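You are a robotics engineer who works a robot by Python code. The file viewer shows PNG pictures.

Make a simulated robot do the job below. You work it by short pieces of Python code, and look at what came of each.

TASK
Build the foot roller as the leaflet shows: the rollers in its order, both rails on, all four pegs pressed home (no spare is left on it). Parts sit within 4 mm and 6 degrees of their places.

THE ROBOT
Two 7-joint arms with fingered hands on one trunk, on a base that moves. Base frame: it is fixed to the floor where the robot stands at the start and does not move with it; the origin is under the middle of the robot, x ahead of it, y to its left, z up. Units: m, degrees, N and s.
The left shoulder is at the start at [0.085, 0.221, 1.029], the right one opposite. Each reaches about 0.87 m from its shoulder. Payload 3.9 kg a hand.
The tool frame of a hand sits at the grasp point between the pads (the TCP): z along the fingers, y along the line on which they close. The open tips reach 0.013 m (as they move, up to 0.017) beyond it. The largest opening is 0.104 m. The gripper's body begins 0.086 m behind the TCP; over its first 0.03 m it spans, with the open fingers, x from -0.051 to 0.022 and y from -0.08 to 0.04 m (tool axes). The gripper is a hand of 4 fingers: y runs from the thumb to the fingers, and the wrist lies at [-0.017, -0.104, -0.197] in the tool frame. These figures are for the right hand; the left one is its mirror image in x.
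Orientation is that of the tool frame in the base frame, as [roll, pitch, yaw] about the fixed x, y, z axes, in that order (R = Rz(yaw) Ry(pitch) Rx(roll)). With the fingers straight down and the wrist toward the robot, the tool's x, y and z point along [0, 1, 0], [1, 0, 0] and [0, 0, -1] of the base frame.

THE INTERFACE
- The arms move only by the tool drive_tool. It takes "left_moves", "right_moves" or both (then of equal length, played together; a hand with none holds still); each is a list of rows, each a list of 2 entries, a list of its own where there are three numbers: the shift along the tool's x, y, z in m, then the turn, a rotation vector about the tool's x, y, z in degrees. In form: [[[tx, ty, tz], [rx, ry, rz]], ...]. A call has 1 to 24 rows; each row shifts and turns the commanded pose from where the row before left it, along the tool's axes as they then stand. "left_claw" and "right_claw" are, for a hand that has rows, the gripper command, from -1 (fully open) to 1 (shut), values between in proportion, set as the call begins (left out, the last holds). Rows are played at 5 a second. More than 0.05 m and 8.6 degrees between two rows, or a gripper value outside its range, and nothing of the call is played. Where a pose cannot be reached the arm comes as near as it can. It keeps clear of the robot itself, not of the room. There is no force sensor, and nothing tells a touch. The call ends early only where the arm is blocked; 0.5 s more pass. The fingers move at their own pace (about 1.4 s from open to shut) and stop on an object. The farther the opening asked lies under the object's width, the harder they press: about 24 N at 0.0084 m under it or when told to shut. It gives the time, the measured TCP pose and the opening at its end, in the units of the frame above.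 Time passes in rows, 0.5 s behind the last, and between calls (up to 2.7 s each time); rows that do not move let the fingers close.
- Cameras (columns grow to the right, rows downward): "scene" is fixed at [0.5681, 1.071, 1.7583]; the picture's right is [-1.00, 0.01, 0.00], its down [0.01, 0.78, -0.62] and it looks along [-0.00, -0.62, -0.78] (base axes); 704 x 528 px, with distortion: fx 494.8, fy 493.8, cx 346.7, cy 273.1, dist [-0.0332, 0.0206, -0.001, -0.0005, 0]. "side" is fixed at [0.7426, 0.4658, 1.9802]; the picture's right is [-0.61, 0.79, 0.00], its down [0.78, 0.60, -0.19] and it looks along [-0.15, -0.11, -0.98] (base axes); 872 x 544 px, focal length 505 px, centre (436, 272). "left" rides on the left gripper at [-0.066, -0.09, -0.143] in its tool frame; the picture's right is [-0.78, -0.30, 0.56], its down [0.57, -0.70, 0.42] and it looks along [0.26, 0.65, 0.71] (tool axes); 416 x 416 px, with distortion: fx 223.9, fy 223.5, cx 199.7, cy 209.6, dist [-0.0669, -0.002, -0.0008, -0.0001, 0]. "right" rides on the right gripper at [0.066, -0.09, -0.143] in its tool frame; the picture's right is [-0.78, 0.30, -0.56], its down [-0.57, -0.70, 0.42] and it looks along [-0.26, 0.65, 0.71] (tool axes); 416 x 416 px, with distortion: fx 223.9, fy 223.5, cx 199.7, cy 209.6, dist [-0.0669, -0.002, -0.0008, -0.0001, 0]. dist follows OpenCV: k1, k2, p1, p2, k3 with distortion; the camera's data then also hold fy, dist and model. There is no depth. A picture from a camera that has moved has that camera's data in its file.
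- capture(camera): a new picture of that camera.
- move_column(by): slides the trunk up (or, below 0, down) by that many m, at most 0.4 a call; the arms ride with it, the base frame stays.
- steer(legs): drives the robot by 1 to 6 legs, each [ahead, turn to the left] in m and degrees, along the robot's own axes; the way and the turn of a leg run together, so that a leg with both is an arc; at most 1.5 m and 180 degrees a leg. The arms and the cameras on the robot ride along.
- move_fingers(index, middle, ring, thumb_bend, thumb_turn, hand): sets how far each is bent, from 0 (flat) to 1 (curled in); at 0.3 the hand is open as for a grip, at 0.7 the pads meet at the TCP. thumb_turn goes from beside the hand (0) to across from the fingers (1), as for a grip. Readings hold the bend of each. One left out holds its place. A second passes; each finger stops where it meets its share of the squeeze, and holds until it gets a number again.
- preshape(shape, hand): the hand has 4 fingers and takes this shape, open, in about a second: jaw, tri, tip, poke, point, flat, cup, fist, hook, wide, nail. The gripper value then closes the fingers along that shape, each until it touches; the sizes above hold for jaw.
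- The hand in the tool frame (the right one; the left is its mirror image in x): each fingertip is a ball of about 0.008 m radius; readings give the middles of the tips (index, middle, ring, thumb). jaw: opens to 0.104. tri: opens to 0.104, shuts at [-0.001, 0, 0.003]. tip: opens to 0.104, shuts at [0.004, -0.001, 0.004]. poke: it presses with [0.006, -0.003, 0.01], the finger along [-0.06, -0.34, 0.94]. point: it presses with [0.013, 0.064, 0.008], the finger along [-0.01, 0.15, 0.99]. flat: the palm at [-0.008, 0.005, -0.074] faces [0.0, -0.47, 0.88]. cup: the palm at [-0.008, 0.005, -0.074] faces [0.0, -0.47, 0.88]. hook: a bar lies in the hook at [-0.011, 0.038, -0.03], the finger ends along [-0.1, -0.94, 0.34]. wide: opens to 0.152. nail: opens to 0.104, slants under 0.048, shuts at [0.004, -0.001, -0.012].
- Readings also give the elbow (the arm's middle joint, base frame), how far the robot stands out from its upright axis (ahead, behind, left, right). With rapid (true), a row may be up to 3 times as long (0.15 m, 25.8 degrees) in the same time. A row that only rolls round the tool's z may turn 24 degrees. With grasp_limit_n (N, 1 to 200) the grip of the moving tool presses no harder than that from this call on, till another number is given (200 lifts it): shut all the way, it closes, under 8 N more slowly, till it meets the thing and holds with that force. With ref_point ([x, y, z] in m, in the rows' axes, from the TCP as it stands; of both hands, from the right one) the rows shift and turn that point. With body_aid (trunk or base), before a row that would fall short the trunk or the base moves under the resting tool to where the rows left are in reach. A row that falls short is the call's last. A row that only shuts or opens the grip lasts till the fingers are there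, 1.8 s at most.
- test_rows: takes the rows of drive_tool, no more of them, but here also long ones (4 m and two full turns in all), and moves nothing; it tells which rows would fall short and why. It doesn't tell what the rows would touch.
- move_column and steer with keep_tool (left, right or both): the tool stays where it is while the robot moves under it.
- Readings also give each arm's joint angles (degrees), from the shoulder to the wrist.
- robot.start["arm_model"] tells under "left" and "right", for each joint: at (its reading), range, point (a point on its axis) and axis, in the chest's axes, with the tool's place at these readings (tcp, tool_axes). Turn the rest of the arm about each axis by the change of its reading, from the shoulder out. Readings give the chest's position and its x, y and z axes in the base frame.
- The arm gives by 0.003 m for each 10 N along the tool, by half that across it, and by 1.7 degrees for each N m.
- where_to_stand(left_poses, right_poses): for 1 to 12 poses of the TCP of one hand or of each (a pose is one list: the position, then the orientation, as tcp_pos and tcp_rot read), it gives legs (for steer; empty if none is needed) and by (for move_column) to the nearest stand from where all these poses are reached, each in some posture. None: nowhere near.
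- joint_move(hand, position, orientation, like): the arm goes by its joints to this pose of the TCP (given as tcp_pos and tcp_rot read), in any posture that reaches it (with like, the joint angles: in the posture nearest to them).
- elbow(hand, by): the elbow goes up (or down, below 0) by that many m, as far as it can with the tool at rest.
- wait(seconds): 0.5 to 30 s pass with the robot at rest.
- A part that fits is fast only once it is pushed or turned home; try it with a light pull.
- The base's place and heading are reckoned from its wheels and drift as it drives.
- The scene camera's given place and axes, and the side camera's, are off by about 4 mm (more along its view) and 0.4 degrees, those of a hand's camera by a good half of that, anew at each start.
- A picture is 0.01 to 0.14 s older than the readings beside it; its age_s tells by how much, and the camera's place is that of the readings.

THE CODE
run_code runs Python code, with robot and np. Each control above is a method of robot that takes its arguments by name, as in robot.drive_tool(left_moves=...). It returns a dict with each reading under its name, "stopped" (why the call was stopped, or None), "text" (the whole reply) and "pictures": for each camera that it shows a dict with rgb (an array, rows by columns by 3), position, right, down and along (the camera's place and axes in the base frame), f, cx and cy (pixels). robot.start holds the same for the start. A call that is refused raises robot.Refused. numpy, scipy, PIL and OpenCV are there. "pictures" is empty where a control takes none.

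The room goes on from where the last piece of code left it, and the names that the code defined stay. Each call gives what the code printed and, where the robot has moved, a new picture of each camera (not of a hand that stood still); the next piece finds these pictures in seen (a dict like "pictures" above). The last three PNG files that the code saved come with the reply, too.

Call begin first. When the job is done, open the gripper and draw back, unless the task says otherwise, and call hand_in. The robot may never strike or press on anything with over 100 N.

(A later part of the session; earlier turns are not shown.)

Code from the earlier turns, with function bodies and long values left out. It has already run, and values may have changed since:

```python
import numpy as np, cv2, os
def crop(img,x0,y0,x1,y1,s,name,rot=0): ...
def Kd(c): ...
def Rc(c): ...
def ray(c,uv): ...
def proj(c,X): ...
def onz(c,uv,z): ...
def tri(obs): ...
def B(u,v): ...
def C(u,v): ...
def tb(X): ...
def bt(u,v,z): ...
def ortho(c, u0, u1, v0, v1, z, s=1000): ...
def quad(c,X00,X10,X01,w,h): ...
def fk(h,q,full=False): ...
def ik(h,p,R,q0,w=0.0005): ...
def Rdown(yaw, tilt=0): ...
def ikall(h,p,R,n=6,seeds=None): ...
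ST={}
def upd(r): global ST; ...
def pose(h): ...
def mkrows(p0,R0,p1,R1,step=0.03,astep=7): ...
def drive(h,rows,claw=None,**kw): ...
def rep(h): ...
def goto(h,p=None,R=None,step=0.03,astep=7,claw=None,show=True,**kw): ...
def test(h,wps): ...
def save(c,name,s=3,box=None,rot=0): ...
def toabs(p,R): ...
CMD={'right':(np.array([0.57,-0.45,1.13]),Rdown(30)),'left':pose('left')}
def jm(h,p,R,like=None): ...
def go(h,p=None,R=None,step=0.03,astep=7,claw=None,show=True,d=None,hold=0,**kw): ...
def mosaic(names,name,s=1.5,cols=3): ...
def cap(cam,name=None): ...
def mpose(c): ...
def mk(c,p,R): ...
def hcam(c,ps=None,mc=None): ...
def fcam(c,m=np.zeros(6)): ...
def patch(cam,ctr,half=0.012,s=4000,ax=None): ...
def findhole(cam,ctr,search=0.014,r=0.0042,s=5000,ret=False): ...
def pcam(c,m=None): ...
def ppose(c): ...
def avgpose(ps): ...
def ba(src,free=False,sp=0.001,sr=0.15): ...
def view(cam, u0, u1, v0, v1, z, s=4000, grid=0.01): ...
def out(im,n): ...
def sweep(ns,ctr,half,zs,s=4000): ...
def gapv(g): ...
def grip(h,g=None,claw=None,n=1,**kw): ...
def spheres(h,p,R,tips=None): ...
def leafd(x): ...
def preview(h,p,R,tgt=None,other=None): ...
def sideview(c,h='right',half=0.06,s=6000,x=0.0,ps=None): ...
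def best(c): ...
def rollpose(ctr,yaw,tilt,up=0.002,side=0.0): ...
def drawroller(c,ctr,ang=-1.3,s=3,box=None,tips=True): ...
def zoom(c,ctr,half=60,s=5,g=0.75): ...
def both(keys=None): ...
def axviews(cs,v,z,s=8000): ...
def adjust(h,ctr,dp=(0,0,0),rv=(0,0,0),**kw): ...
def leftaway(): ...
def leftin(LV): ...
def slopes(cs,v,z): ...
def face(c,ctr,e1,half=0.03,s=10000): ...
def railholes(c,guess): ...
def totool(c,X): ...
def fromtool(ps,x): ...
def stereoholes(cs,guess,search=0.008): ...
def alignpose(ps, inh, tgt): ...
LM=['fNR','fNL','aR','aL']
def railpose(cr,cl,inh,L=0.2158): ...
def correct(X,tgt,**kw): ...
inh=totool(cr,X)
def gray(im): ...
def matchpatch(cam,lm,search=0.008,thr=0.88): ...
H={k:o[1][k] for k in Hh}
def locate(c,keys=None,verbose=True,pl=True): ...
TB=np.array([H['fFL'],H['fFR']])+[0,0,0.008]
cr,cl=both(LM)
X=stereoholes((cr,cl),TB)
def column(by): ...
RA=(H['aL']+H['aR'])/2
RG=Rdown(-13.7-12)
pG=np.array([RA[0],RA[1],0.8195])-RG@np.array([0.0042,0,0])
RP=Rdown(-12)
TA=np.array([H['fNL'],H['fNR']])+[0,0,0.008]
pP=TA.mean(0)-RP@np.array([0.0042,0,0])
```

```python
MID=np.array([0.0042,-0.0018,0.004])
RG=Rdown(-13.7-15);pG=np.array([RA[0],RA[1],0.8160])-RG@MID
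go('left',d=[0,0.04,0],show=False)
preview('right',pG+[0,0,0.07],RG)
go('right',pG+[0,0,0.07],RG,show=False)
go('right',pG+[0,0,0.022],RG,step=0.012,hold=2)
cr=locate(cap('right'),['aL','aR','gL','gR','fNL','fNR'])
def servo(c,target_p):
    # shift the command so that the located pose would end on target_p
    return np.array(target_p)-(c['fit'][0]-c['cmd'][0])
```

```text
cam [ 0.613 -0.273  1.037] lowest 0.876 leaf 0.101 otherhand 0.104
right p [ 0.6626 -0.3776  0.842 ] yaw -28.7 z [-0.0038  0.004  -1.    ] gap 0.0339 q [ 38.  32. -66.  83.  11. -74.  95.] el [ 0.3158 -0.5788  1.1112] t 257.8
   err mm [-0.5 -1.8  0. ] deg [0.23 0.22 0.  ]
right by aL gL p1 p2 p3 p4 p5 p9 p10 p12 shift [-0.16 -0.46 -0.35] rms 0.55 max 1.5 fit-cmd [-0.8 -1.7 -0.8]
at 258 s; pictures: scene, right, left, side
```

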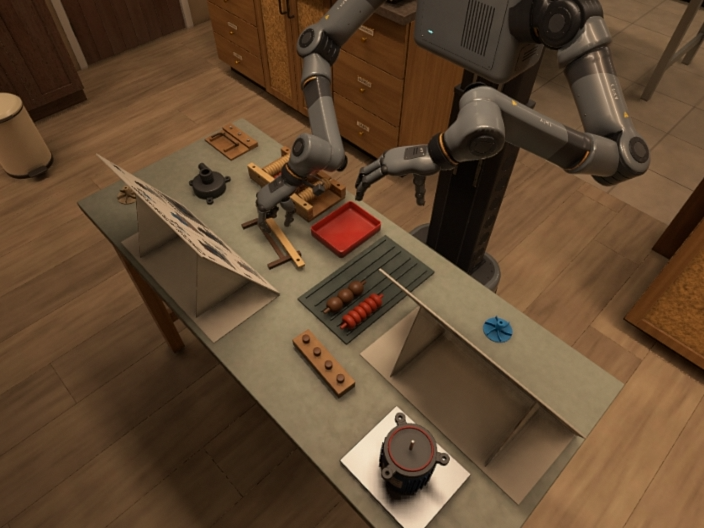

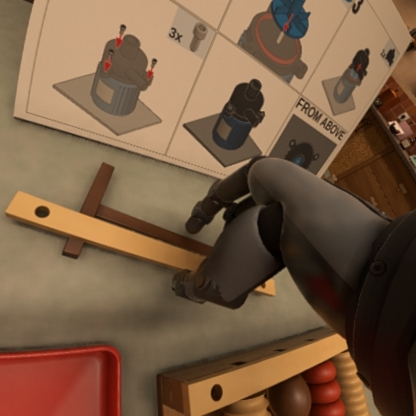

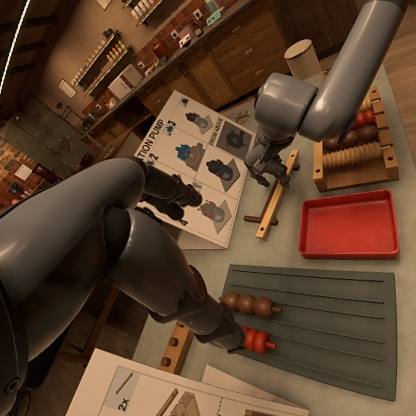

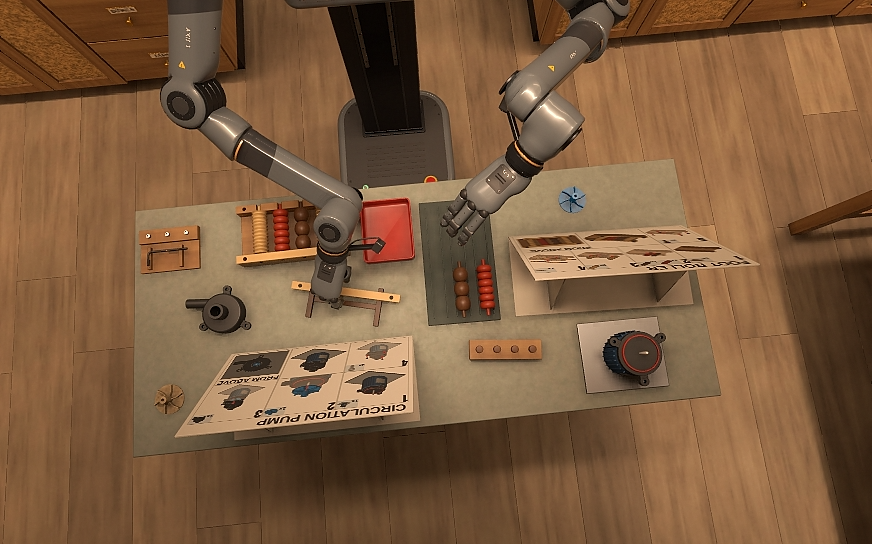

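```python
RG=Rdown(-13.7-9);pG=np.array([RA[0],RA[1],0.8160])-RG@MID
pG=servo(cr,pG)
go('right',pG+[0,0,0.02],RG,show=False)
grip('right',0.030)
go('right',pG,RG,step=0.005,hold=1)
LM=['gL','gR','fNL','fNR']
c1=locate(cap('right'),LM+['aL','aR'])
grip('right',claw=1,grasp_limit_n=8)
c2=locate(cap('right'),LM)
g=railholes(c2,[H['aL'],H['aR']]);print(g,H['aL'],H['aR'])
out(np.hstack([zoom(c,[210,260],90,4) for c in(c1,c2)]),'a.png')
```

```text
gap 0.0293 tips [[9.3, 20.7, 4.5], [-10.8, -3.0, -46.4], [-29.7, -7.2, -54.6], [0.0, -23.2, 3.1]] bend [0.59, 0.93, 0.95, 0.58, 1.0]
right p [ 0.6637 -0.376   0.8199] yaw -22.6 z [-0.0042  0.0036 -1.    ] gap 0.029 q [ 38.  32. -68.  81.  10. -67.  92.] el [ 0.3109 -0.5795  1.1076] t 260.5
   err mm [-0.7 -1.9 -0.9] deg [0.21 0.24 0.1 ]
right by aL aR p2 p3 p4 p9 p10 p12 shift [-0.15 -0.61 -0.22] rms 0.48 max 1.1 fit-cmd [-0.6 -1.8 -0.3]
gap 0.0135 tips [[7.8, 11.2, 4.3], [-10.8, -2.9, -51.4], [-30.3, -6.7, -58.6], [-1.8, -16.5, 2.6]] bend [0.67, 0.96, 0.98, 0.63, 1.0]
right by p2 p3 p4 p9 p10 p12 shift [ 0.03 -0.78 -0.13] rms 0.40 max 1.0 fit-cmd [-0.3 -2.2 -0.2]
[None, None] [ 0.6892 -0.2666  0.8194] [ 0.638  -0.4761  0.8189]
at 262 s; pictures: scene, right, side, a.png
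```

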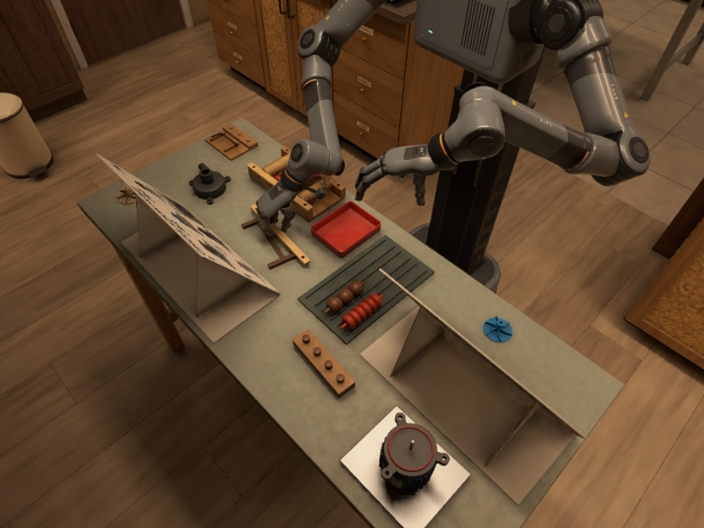

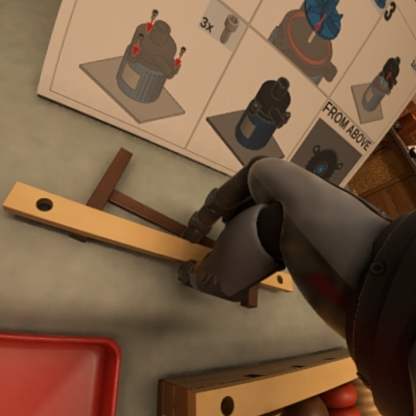

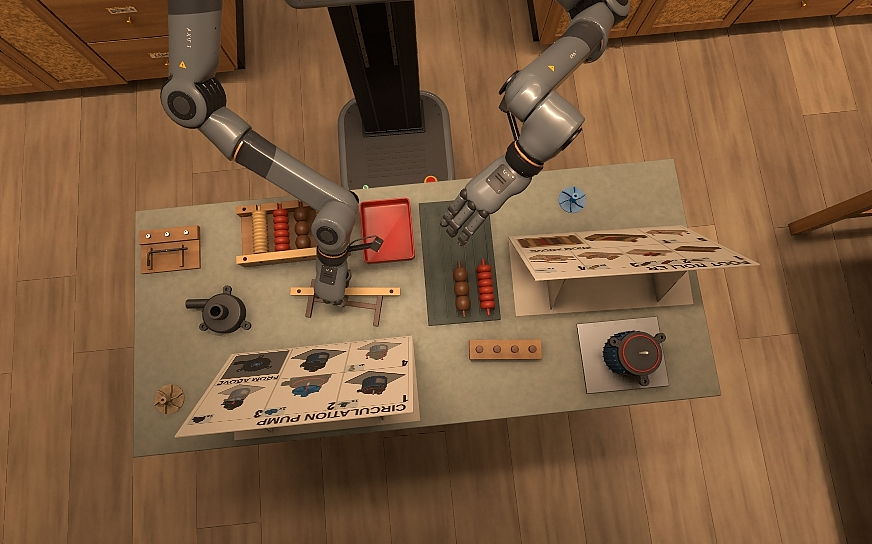

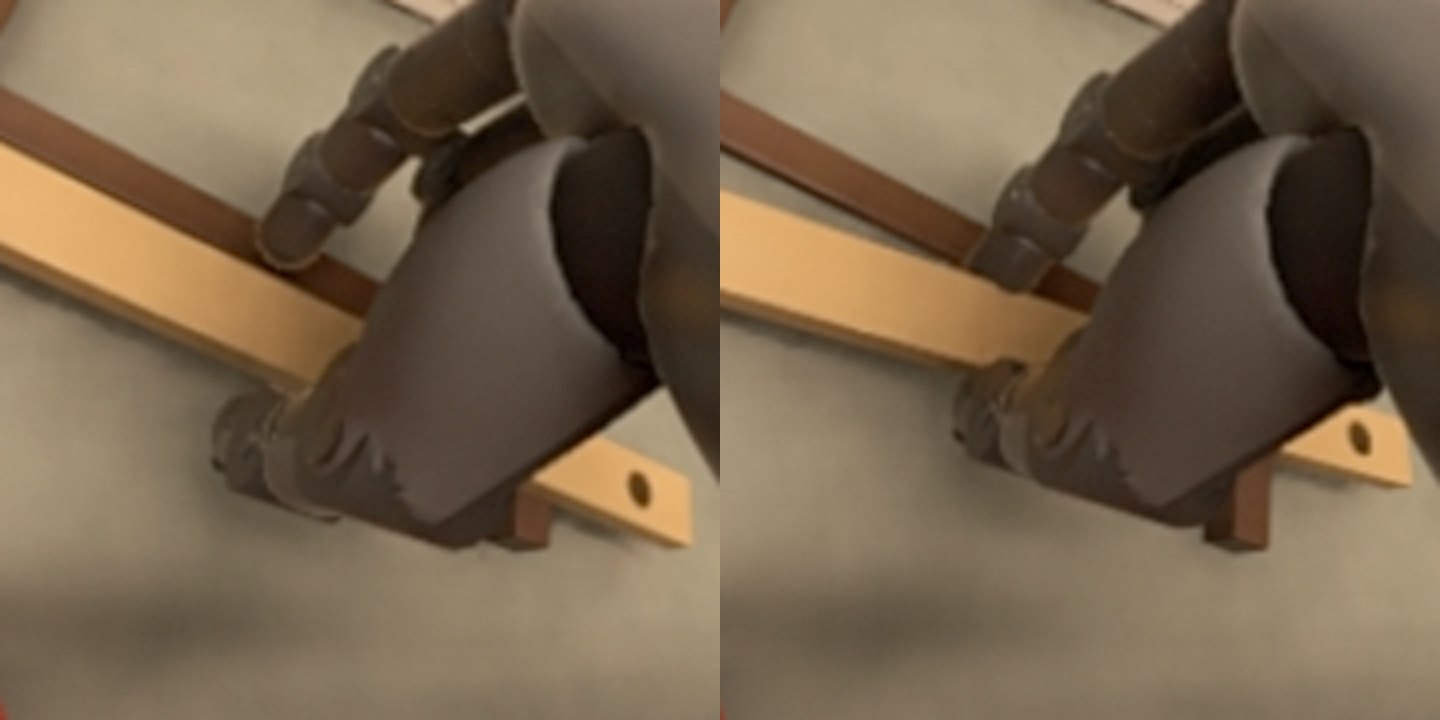

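```python
g=railholes(c2,[onz(hcam(c2),(44,205),0.8194),onz(hcam(c2),(280,279),0.819)]);print(g,np.mean(g,0),RA)
inh=totool(c2,g);print(inh)
go('right',d=[0,0,0.012],step=0.003,hold=1,show=False)
cr=locate(cap('right'),LM);print(totool(cr,railholes(cr,fromtool(cr['fit'],inh))))
go('right',d=[0,0,0.05],step=0.008,hold=2)
cr=locate(cap('right'),LM);print(totool(cr,railholes(cr,fromtool(cr['fit'],inh))));print(ST['right_fingertips'])
```

```text
[array([ 0.675 , -0.265 ,  0.8194]), array([ 0.6511, -0.4803,  0.819 ])] [ 0.6631 -0.3727  0.8192] [ 0.6636 -0.3713  0.8192]
[[ 0.1069 -0.0327  0.0015]
 [-0.101   0.0279  0.0013]]
right by gL p1 p2 p3 p4 p9 p10 p12 shift [-0.68 -0.5  -0.55] rms 0.45 max 1.4 fit-cmd [-0.2 -2.  -1.1]
[[ 0.1073 -0.031   0.0015]
 [-0.1018  0.0275  0.0013]]
right p [ 0.6645 -0.376   0.8849] yaw -22.6 z [-0.0035  0.0052 -1.    ] gap 0.0118 q [ 39.  36. -64.  91.  14. -75.  89.] el [ 0.3212 -0.5994  1.1284] t 265.1
   err mm [ 0.1 -1.8  2.1] deg [0.3 0.2 0.1]
right by gL gR p1 p2 p3 p4 p5 p6 p8 p9 p10 p12 shift [-0.42 -0.65 -0.59] rms 1.70 max 6.1 fit-cmd [-0.4 -1.7  0.4]
[[ 0.1091 -0.0262  0.0015]
 [-0.1015  0.0217  0.0013]]
[[0.0087, 0.0123, 0.0041], [-0.0107, -0.0026, -0.0571], [-0.0296, -0.004, -0.0648], [-0.0007, -0.0158, 0.0028]]
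at 265 s; pictures: scene, right, side
```

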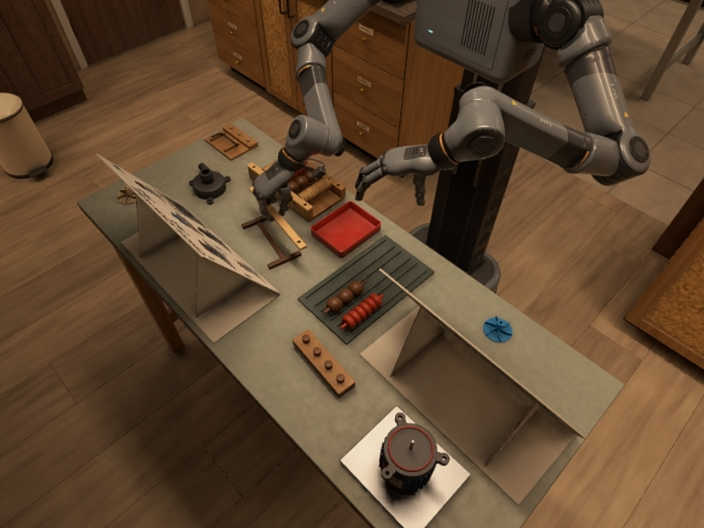

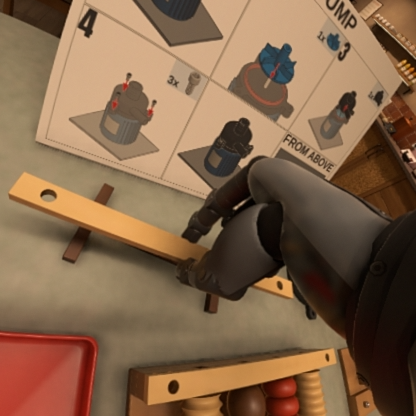

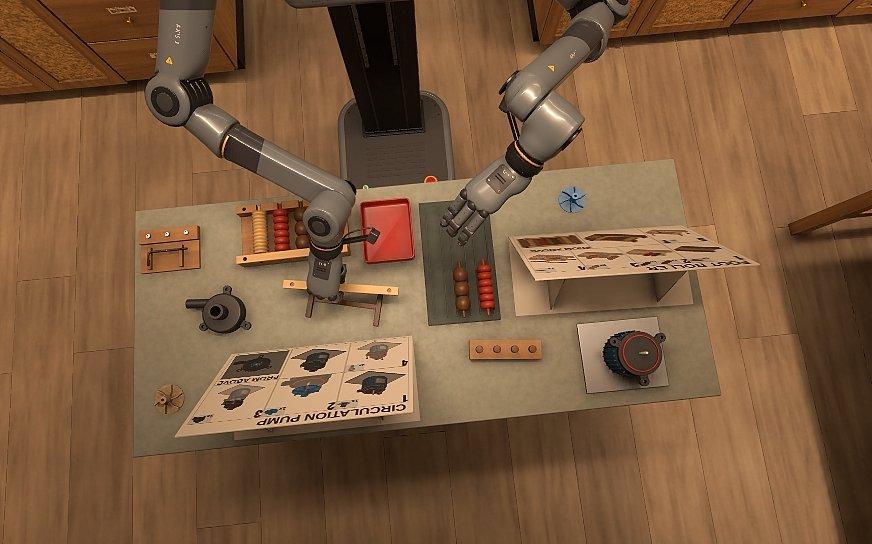

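```python
inh=totool(cr,railholes(cr,fromtool(cr['fit'],inh)))
pP,RP=alignpose(CMD['right'],inh,TA);print(pP,RP)
go('right',d=[0,0,0.02],show=False)
go('right',pP+[0,0,0.05],RP,step=0.015,astep=3,hold=1)
for p,R in [((0.52,-0.27,0.93),Rdown(-70,8)),((0.54,-0.29,0.93),Rdown(-75,8)),((0.55,-0.30,0.925),Rdown(-70,12))]:
    preview('left',p,R,list(TA)+[H['gL'],H['gR']],other=(pP+[0,0,0.03],RP))
    test('left',[((0.56,-0.2,1.0),Rdown(-60,10)),(p,R)])
cr=locate(cap('right'),LM);print(totool(cr,railholes(cr,fromtool(cr['fit'],inh))))
```

```text
[ 0.447  -0.4871  0.852 ] [[ 0.221   0.9753 -0.    ]
 [ 0.9753 -0.221   0.0012]
 [ 0.0011 -0.0003 -1.    ]]
right p [ 0.4473 -0.4894  0.904 ] yaw -12.6 z [-0.0064  0.0032 -1.    ] gap 0.0118 q [  7.  78. -60. 136.  -1. -64.  96.] el [ 0.1499 -0.7487  1.2222] t 270.0
   err mm [ 0.4 -2.4  2. ] deg [0.12 0.37 0.17]
cam [ 0.421 -0.192  1.056] lowest 0.911 leaf 0.211 otherhand 0.129 px [[300.0, 184.0], [272.0, 95.0], [211.0, 217.0], [214.0, 129.0]] dist 0.276
every row is in reach
left fingertips at the last pose, as now bent (base frame): [[0.609, 0.123, 0.937], [0.62, 0.144, 0.936], [0.631, 0.165, 0.94], [0.509, 0.187, 0.922]]
cam [ 0.448 -0.203  1.056] lowest 0.911 leaf 0.201 otherhand 0.116 px [[314.0, 187.0], [270.0, 101.0], [219.0, 228.0], [211.0, 138.0]] dist 0.268
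every row is in reach
left fingertips at the last pose, as now bent (base frame): [[0.634, 0.119, 0.937], [0.647, 0.138, 0.936], [0.659, 0.159, 0.94], [0.54, 0.191, 0.922]]
cam [ 0.448 -0.214  1.044] lowest 0.902 leaf 0.200 otherhand 0.119 px [[339.0, 196.0], [297.0, 101.0], [232.0, 232.0], [232.0, 137.0]] dist 0.251
every row is in reach
left fingertips at the last pose, as now bent (base frame): [[0.651, 0.123, 0.936], [0.662, 0.143, 0.935], [0.672, 0.165, 0.939], [0.552, 0.185, 0.913]]
right by gL fNL p3 p4 p5 p9 p10 p11 p12 p15 shift [ 0.19 -0.3  -0.15] rms 0.28 max 0.5 fit-cmd [ 0.4 -1.6  0.8]
[[ 0.1073 -0.0309  0.0015]
 [-0.1014  0.0272  0.0013]]
at 270 s; pictures: scene, right, side
```

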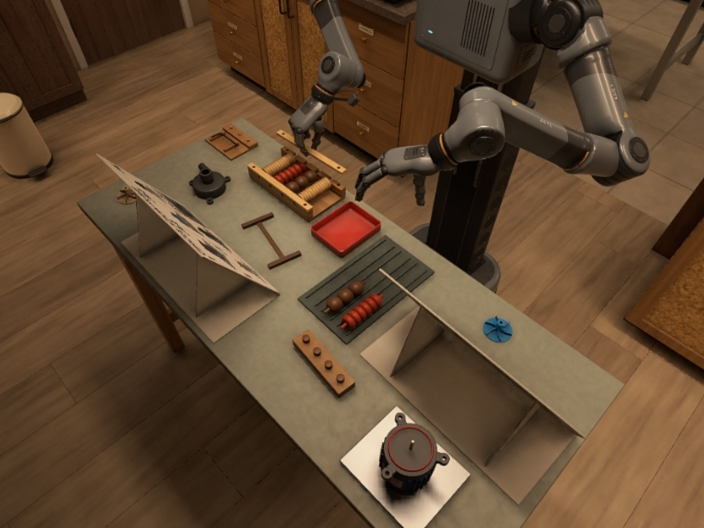

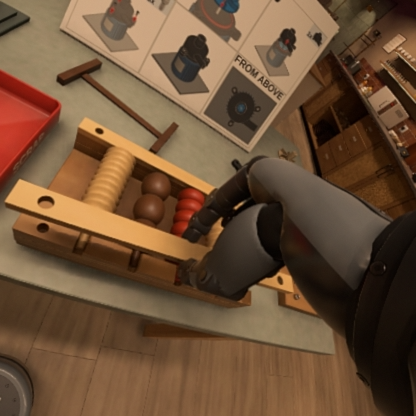

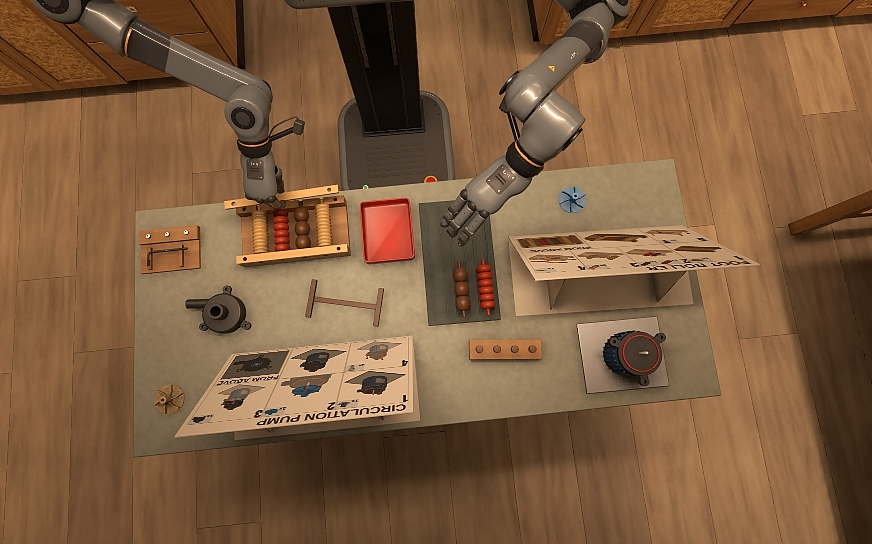

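```python
go('left',(0.56,-0.2,1.0),Rdown(-60,10),show=False)
LV=((0.55,-0.30,0.925),Rdown(-70,12));go('left',*LV,hold=1)
inh=totool(cr,railholes(cr,fromtool(cr['fit'],inh)))
for i in range(4):
    cr,cl=both(LM);X=railpose(cr,cl,inh);a=totool(cr,X);print(((X-TA)*1000).round(2),'yaw in hand',np.degrees(np.arctan2(a[1,1]-a[0,1],a[0,0]-a[1,0])).round(2),ST['right_fingertips'][0],ST['right_fingertips'][3])
    upd(robot.wait(seconds=0.7))
```

```text
left p [ 0.5518 -0.2999  0.927 ] yaw -70.0 z [ 0.0749 -0.1958 -0.9778] gap 0.104 q [ 23.  30. -46. 109.  49. -53. -15.] el [0.2707 0.0869 1.0706] t 273.2
   err mm [1.8 0.1 2. ] deg [-0.03 -0.22 -0.  ]
right by gL fNL p3 p4 p5 p9 p10 p11 p12 p15 shift [ 0.16 -0.57 -0.18] rms 0.31 max 0.6 fit-cmd [ 0.3 -2.   0.7]
left by gL gR fNL shift [ 0.45 -0.64  1.31] rms 0.49 max 0.8 fit-cmd [ 1.6 -0.5  2.1]
obs [2, 1] res [ 0.2 -0.2  0.4  0.  -0.  -0.   0. ]
[[ 0.64 -1.88 49.08]
 [ 0.43 -1.26 50.98]] yaw in hand 12.63 [0.0087, 0.0123, 0.0041] [0.0, -0.017, 0.0034]
right by gL fNL p3 p4 p5 p9 p10 p11 p12 p15 shift [ 0.08 -0.38 -0.05] rms 0.26 max 0.6 fit-cmd [ 0.2 -1.7  0.8]
left by gL gR fNL shift [ 0.46 -0.53  1.48] rms 0.38 max 0.6 fit-cmd [ 1.6 -0.2  2.6]
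obs [2, 1] res [ 0.4 -0.4  0.8  0.1 -0.  -0.   0. ]
[[-1.06 -1.79 49.2 ]
 [ 1.99 -1.15 51.24]] yaw in hand 13.5 [0.0087, 0.0123, 0.0041] [-0.0005, -0.0167, 0.0029]
right by gL fNL p3 p4 p5 p9 p10 p11 p12 p15 shift [ 0.29 -0.31 -0.31] rms 0.28 max 0.5 fit-cmd [ 0.5 -1.7  0.5]
left by gL gR fNL shift [ 0.55 -0.59  1.26] rms 0.31 max 0.5 fit-cmd [ 1.8 -0.2  2.3]
obs [2, 1] res [ 0.2 -0.2  0.4  0.1 -0.   0.   0. ]
[[-5.51 -2.51 48.86]
 [ 7.02 -1.5  51.66]] yaw in hand 16.04 [0.0087, 0.0123, 0.0041] [-0.0007, -0.0161, 0.0021]
right by gL fNL p3 p4 p5 p9 p10 p11 p12 p15 shift [ 0.07 -0.39 -0.07] rms 0.25 max 0.6 fit-cmd [ 0.2 -1.8  0.7]
left by gL gR fNL shift [ 0.5  -0.61  1.35] rms 0.38 max 0.6 fit-cmd [ 1.7 -0.2  2.4]
obs [2, 1] res [ 0.1 -0.1  0.2  0.  -0.  -0.   0. ]
[[-0.49 -1.8  49.07]
 [ 1.63 -1.17 50.92]] yaw in hand 13.25 [0.0087, 0.0123, 0.0041] [0.0005, -0.0152, 0.0023]
at 276 s; pictures: scene, left, side
```

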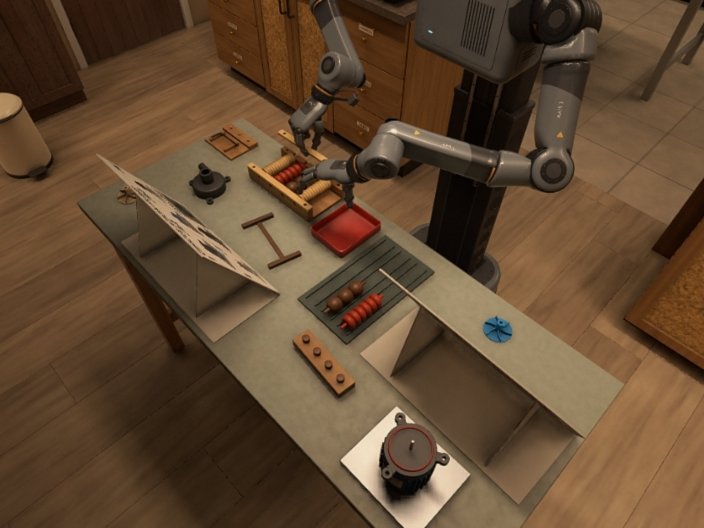

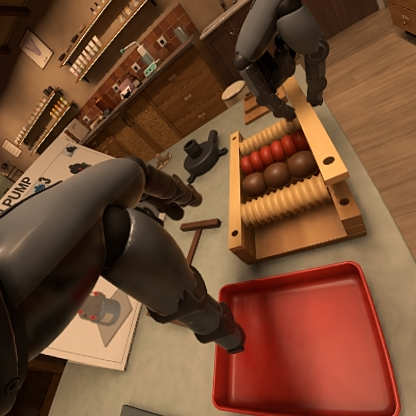

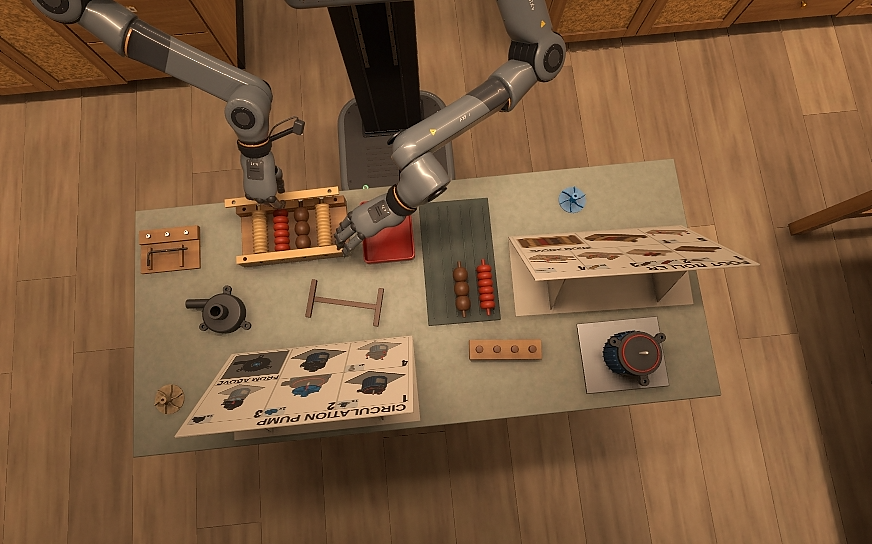

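```python
def yawsample(n,wait=0):
    o=[]
    for i in range(n):
        if wait: upd(robot.wait(seconds=wait))
        c=best(cap('right'));g=railholes(c,fromtool(c['fit'],inh))
        if g[0] is None or g[1] is None: print('lost');continue
        a=totool(c,g);o.append((ST['time'],np.degrees(np.arctan2(a[1,1]-a[0,1],a[0,0]-a[1,0])),a[:,1].mean()*1000,ST['right_finger_gap']*1000))
    print(np.array(o).round(2).T);return np.array(o)
inh=np.array([[0.1082,-0.0286,0.0015],[-0.1014,0.0246,0.0013]])
pP,RP=alignpose(CMD['right'],inh,TA+[0,0.0015,0]);go('right',pP+[0,0,0.018],RP,step=0.008,hold=1)
y=yawsample(10);y=yawsample(8,0.5)
```

```text
right p [ 0.4469 -0.4883  0.8703] yaw -14.1 z [-0.0085  0.0021 -1.    ] gap 0.0115 q [  7.  74. -63. 131.  -5. -64.  97.] el [ 0.1509 -0.7393  1.1972] t 277.3
   err mm [ 0.1 -3.2  0.3] deg [0.05 0.48 0.09]
[[277.3  277.3  277.3  277.3  277.3  277.3  277.3  277.3  277.3  277.3 ]
 [ 13.49  13.49  13.49  13.48  13.48  13.49  13.49  13.49  13.49  13.49]
 [ -2.24  -2.24  -2.24  -2.25  -2.25  -2.24  -2.25  -2.24  -2.24  -2.25]
 [ 11.5   11.5   11.5   11.5   11.5   11.5   11.5   11.5   11.5   11.5 ]]
[[277.8  278.3  278.8  279.4  279.9  280.4  280.9  281.4 ]
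 [ 13.48  13.48  13.48  13.48  13.48  13.48  13.48  13.48]
 [ -2.24  -2.25  -2.25  -2.25  -2.25  -2.25  -2.24  -2.24]
 [ 11.5   11.5   11.5   11.5   11.5   11.5   11.5   11.5 ]]
at 281 s; pictures: scene, right, side
```

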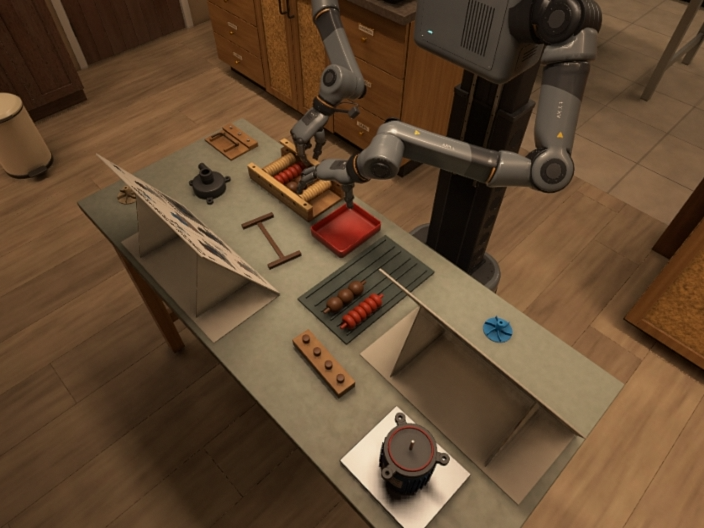

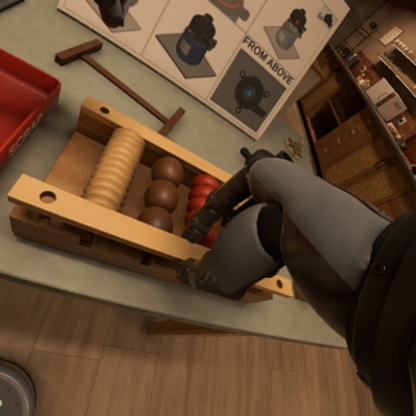

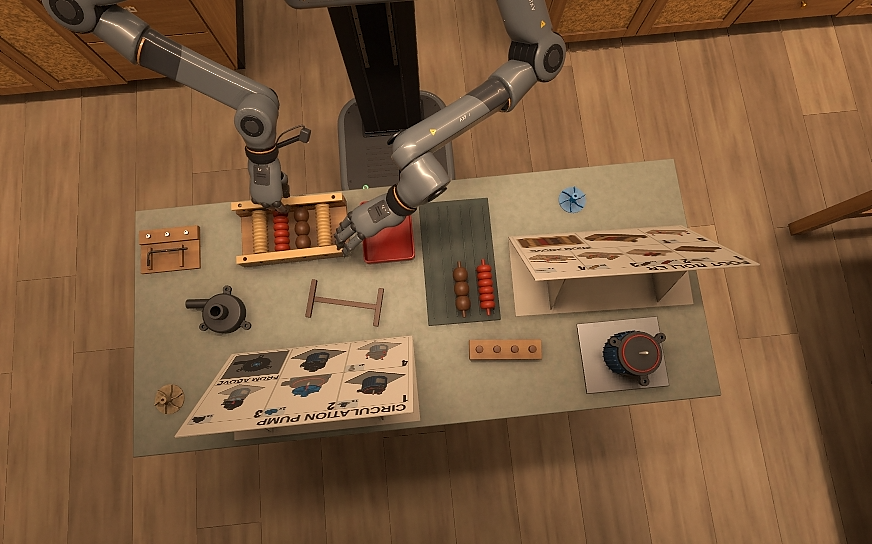

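```python
LM=['gL','gR']
cr,cl=both(LM);X=railpose(cr,cl,inh);inh=totool(cr,X);print(((X-TA)*1000).round(2))
for hgt in(0.012,0.004):
    correct(X,TA+[0,0,hgt],step=0.003,hold=3,show=False)
    cr,cl=both(LM);X=railpose(cr,cl,inh);inh=totool(cr,X);print(((X-TA)*1000).round(2),ST['right_finger_gap'])
out(np.hstack([zoom(cr,[140,230],130,3),zoom(cl,[290,170],130,3)]),'a.png')
```

```text
right by gL p3 p4 p5 p9 p10 p11 p12 p15 shift [ 0.22 -0.12  0.38] rms 0.34 max 0.7 fit-cmd [ 0.4 -1.6  0.7]
left by gL gR shift [ 0.76 -0.86  1.07] rms 0.27 max 0.4 fit-cmd [ 1.9 -0.5  2.1]
obs [2, 1] res [ 0.6 -0.6  1.2  0.3 -0.  -0.   0. ]
[[ 2.37  0.2  17.22]
 [-1.12  0.85 18.9 ]]
right by gL p3 p4 p5 p9 p10 p11 p12 p15 shift [-0.13  0.01  0.29] rms 0.40 max 0.8 fit-cmd [ 0.  -1.5  0.9]
left by gL gR shift [ 0.74 -0.82  1.09] rms 0.27 max 0.4 fit-cmd [ 1.9 -0.5  2.2]
obs [2, 1] res [ 0.2 -0.2  0.3  0.1 -0.  -0.   0. ]
[[-0.4  -0.22 12.34]
 [-0.53  0.4  12.23]] 0.0115
right by gL p3 p4 p5 p10 p11 p12 p15 shift [-0.35 -0.13  0.13] rms 0.36 max 0.7 fit-cmd [-0.1 -1.4  0.9]
left by gL gR shift [ 0.68 -0.78  1.15] rms 0.23 max 0.4 fit-cmd [ 1.9 -0.4  2.2]
obs [2, 1] res [ 0.3 -0.3  0.6  0.2 -0.  -0.   0. ]
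[[ 0.01 -0.07  4.08]
 [-0.22  0.55  3.97]] 0.0115
at 284 s; pictures: scene, right, side, a.png
```

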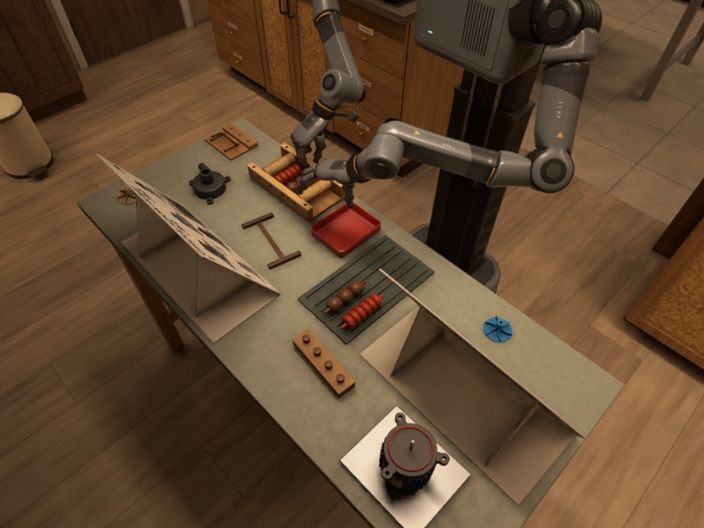

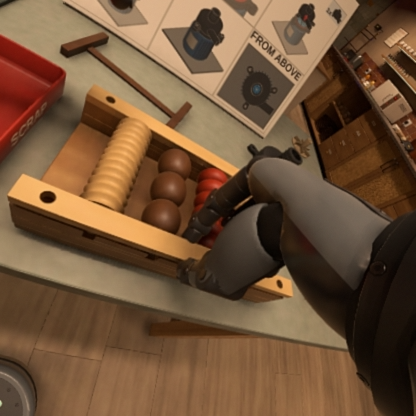

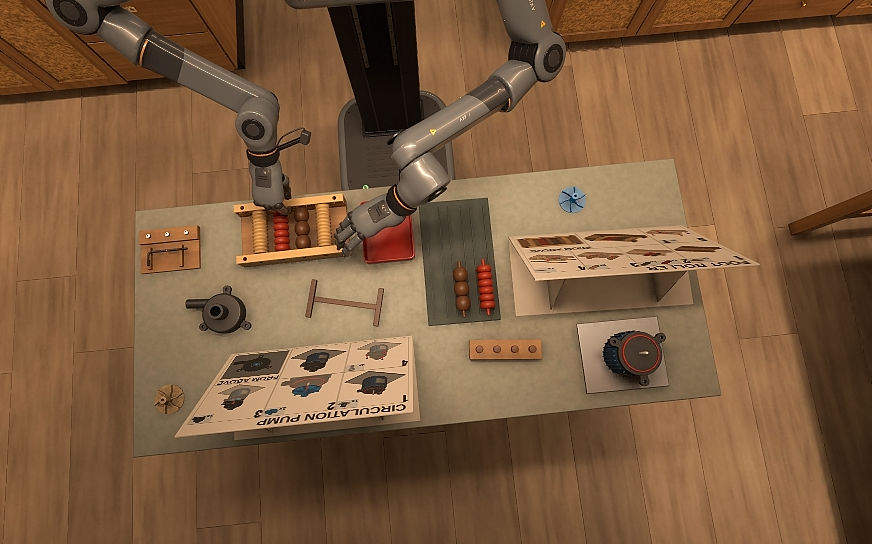

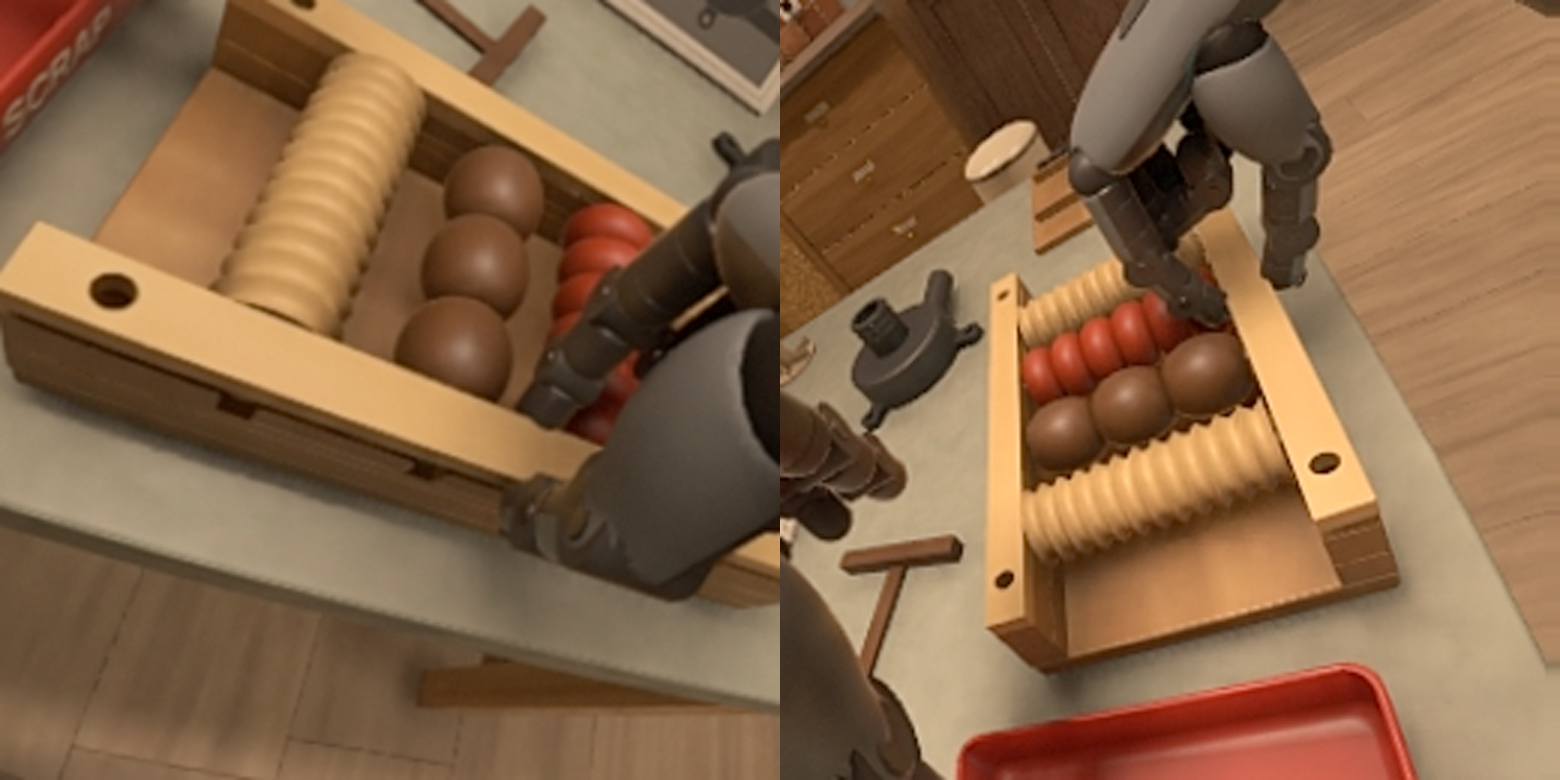

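```python
correct(X,TA+[0,0,0.0015],step=0.002,hold=2,show=False)
cr,cl=both(LM);X=railpose(cr,cl,inh);inh=totool(cr,X);print(((X-TA)*1000).round(2),ST['right_finger_gap'])
correct(X,TA+[0,0,-0.001],step=0.002,hold=3,show=False)
cr,cl=both(LM);X=railpose(cr,cl,inh);inh=totool(cr,X);print(((X-TA)*1000).round(2),ST['right_finger_gap'])
```

```text
right by gL p3 p4 p5 p10 p11 p12 p15 shift [-0.32 -0.49 -0.07] rms 0.35 max 0.6 fit-cmd [ 0.  -1.5  0.9]
left by gL gR shift [ 0.72 -0.81  1.15] rms 0.25 max 0.4 fit-cmd [ 1.9 -0.4  2.2]
obs [2, 1] res [ 0.2 -0.2  0.5  0.1  0.   0.  -0. ]
[[ 0.21 -0.47  1.61]
 [ 0.07  0.15  1.48]] 0.0115
right by gL p3 p4 p5 p10 p11 p12 p15 shift [-0.17 -0.15  0.2 ] rms 0.36 max 0.7 fit-cmd [ 0.4 -1.6  1.5]
left by gL gR shift [ 0.73 -1.    1.03] rms 0.23 max 0.3 fit-cmd [ 1.8 -0.6  2.1]
obs [2, 1] res [ 0.9 -0.9  1.7  0.4 -0.  -0.   0. ]
[[ 0.25 -0.51  0.1 ]
 [ 0.11  0.1   0.11]] 0.0115
at 286 s; pictures: scene, right, side
```

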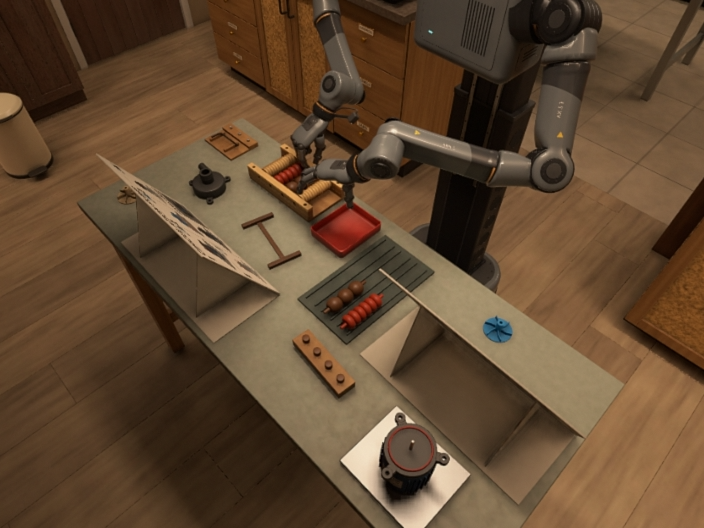

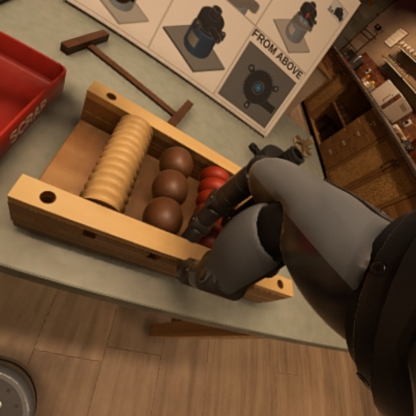

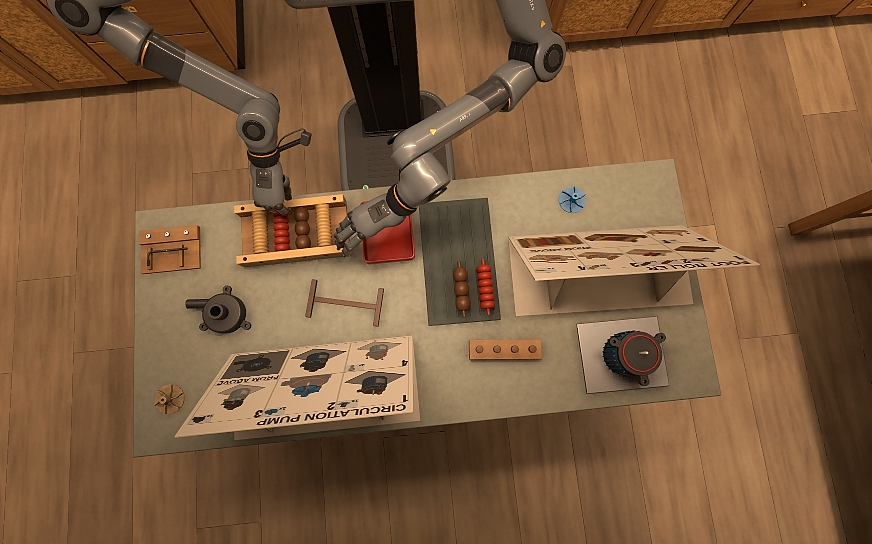

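```python
grip('right',0.028)
cr,cl=both(LM);X=stereoholes((cr,cl),TA);print(((np.array(X)-TA)*1000).round(2))
go('right',d=[0,0,0.025],step=0.005,show=False)
go('right',d=[0.02,-0.03,0.05],step=0.02,hold=1,show=False)
go('right',(0.55,-0.56,0.96),Rdown(45),hold=2)
cr,cl=both([])
X=stereoholes((cr,cl),np.r_[TA,TB]);print(((np.array(X)-np.r_[TA,TB])*1000).round(2))
out(np.vstack([view(hcam(c),0.42,0.59,-0.62,-0.34,0.8506) for c in(cr,cl)]),'a.png')
```

```text
gap 0.0288 tips [[8.8, 20.6, 3.0], [-10.7, -3.3, -46.1], [-29.6, -6.7, -53.0], [0.2, -22.8, 2.3]] bend [0.6, 0.93, 0.95, 0.59, 1.0]
right by gL p3 p4 p5 p10 p11 p12 p15 shift [-0.15 -0.07 -0.01] rms 0.32 max 0.5 fit-cmd [ 0.3 -1.6  0.9]
left by gL gR shift [ 0.72 -0.81  1.11] rms 0.26 max 0.4 fit-cmd [ 1.9 -0.4  2.2]
  stereo [ 0.4458 -0.3751  0.8507] [0.13 0.13]
  mono [ 0.4459 -0.5916  0.8506]
[[ 0.22 -0.46  0.07]
 [ 0.21 -0.5   0.  ]]
right p [ 0.5508 -0.5636  0.9604] yaw 45.0 z [-0.0037  0.0037 -1.    ] gap 0.0292 q [ 44.  94. -69. 118.  96. -26. -18.] el [ 0.1994 -0.7497  1.3306] t 293.0
   err mm [ 0.8 -3.6  0.4] deg [ 0.21  0.21 -0.  ]
right by p0 p1 p2 p3 p6 p7 p8 p13 shift [0.61 0.01 0.09] rms 0.22 max 0.6 fit-cmd [ 1.3 -2.1  0.3]
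left by  shift [0. 0. 0.] rms 0.00 max 0.0 fit-cmd [1.1 0.4 1.2]
  stereo [ 0.4457 -0.3744  0.8497] [0.48 0.48]
  stereo [ 0.4462 -0.5915  0.849 ] [0.24 0.24]
  stereo [ 0.5672 -0.3739  0.8497] [0.71 0.71]
  stereo [ 0.5683 -0.5906  0.8494] [0.66 0.66]
[[ 0.15  0.29 -0.93]
 [ 0.49 -0.39 -1.51]
 [-0.32  0.86 -1.12]
 [ 0.49  0.29 -1.25]]
at 293 s; pictures: scene, right, side, a.png
```

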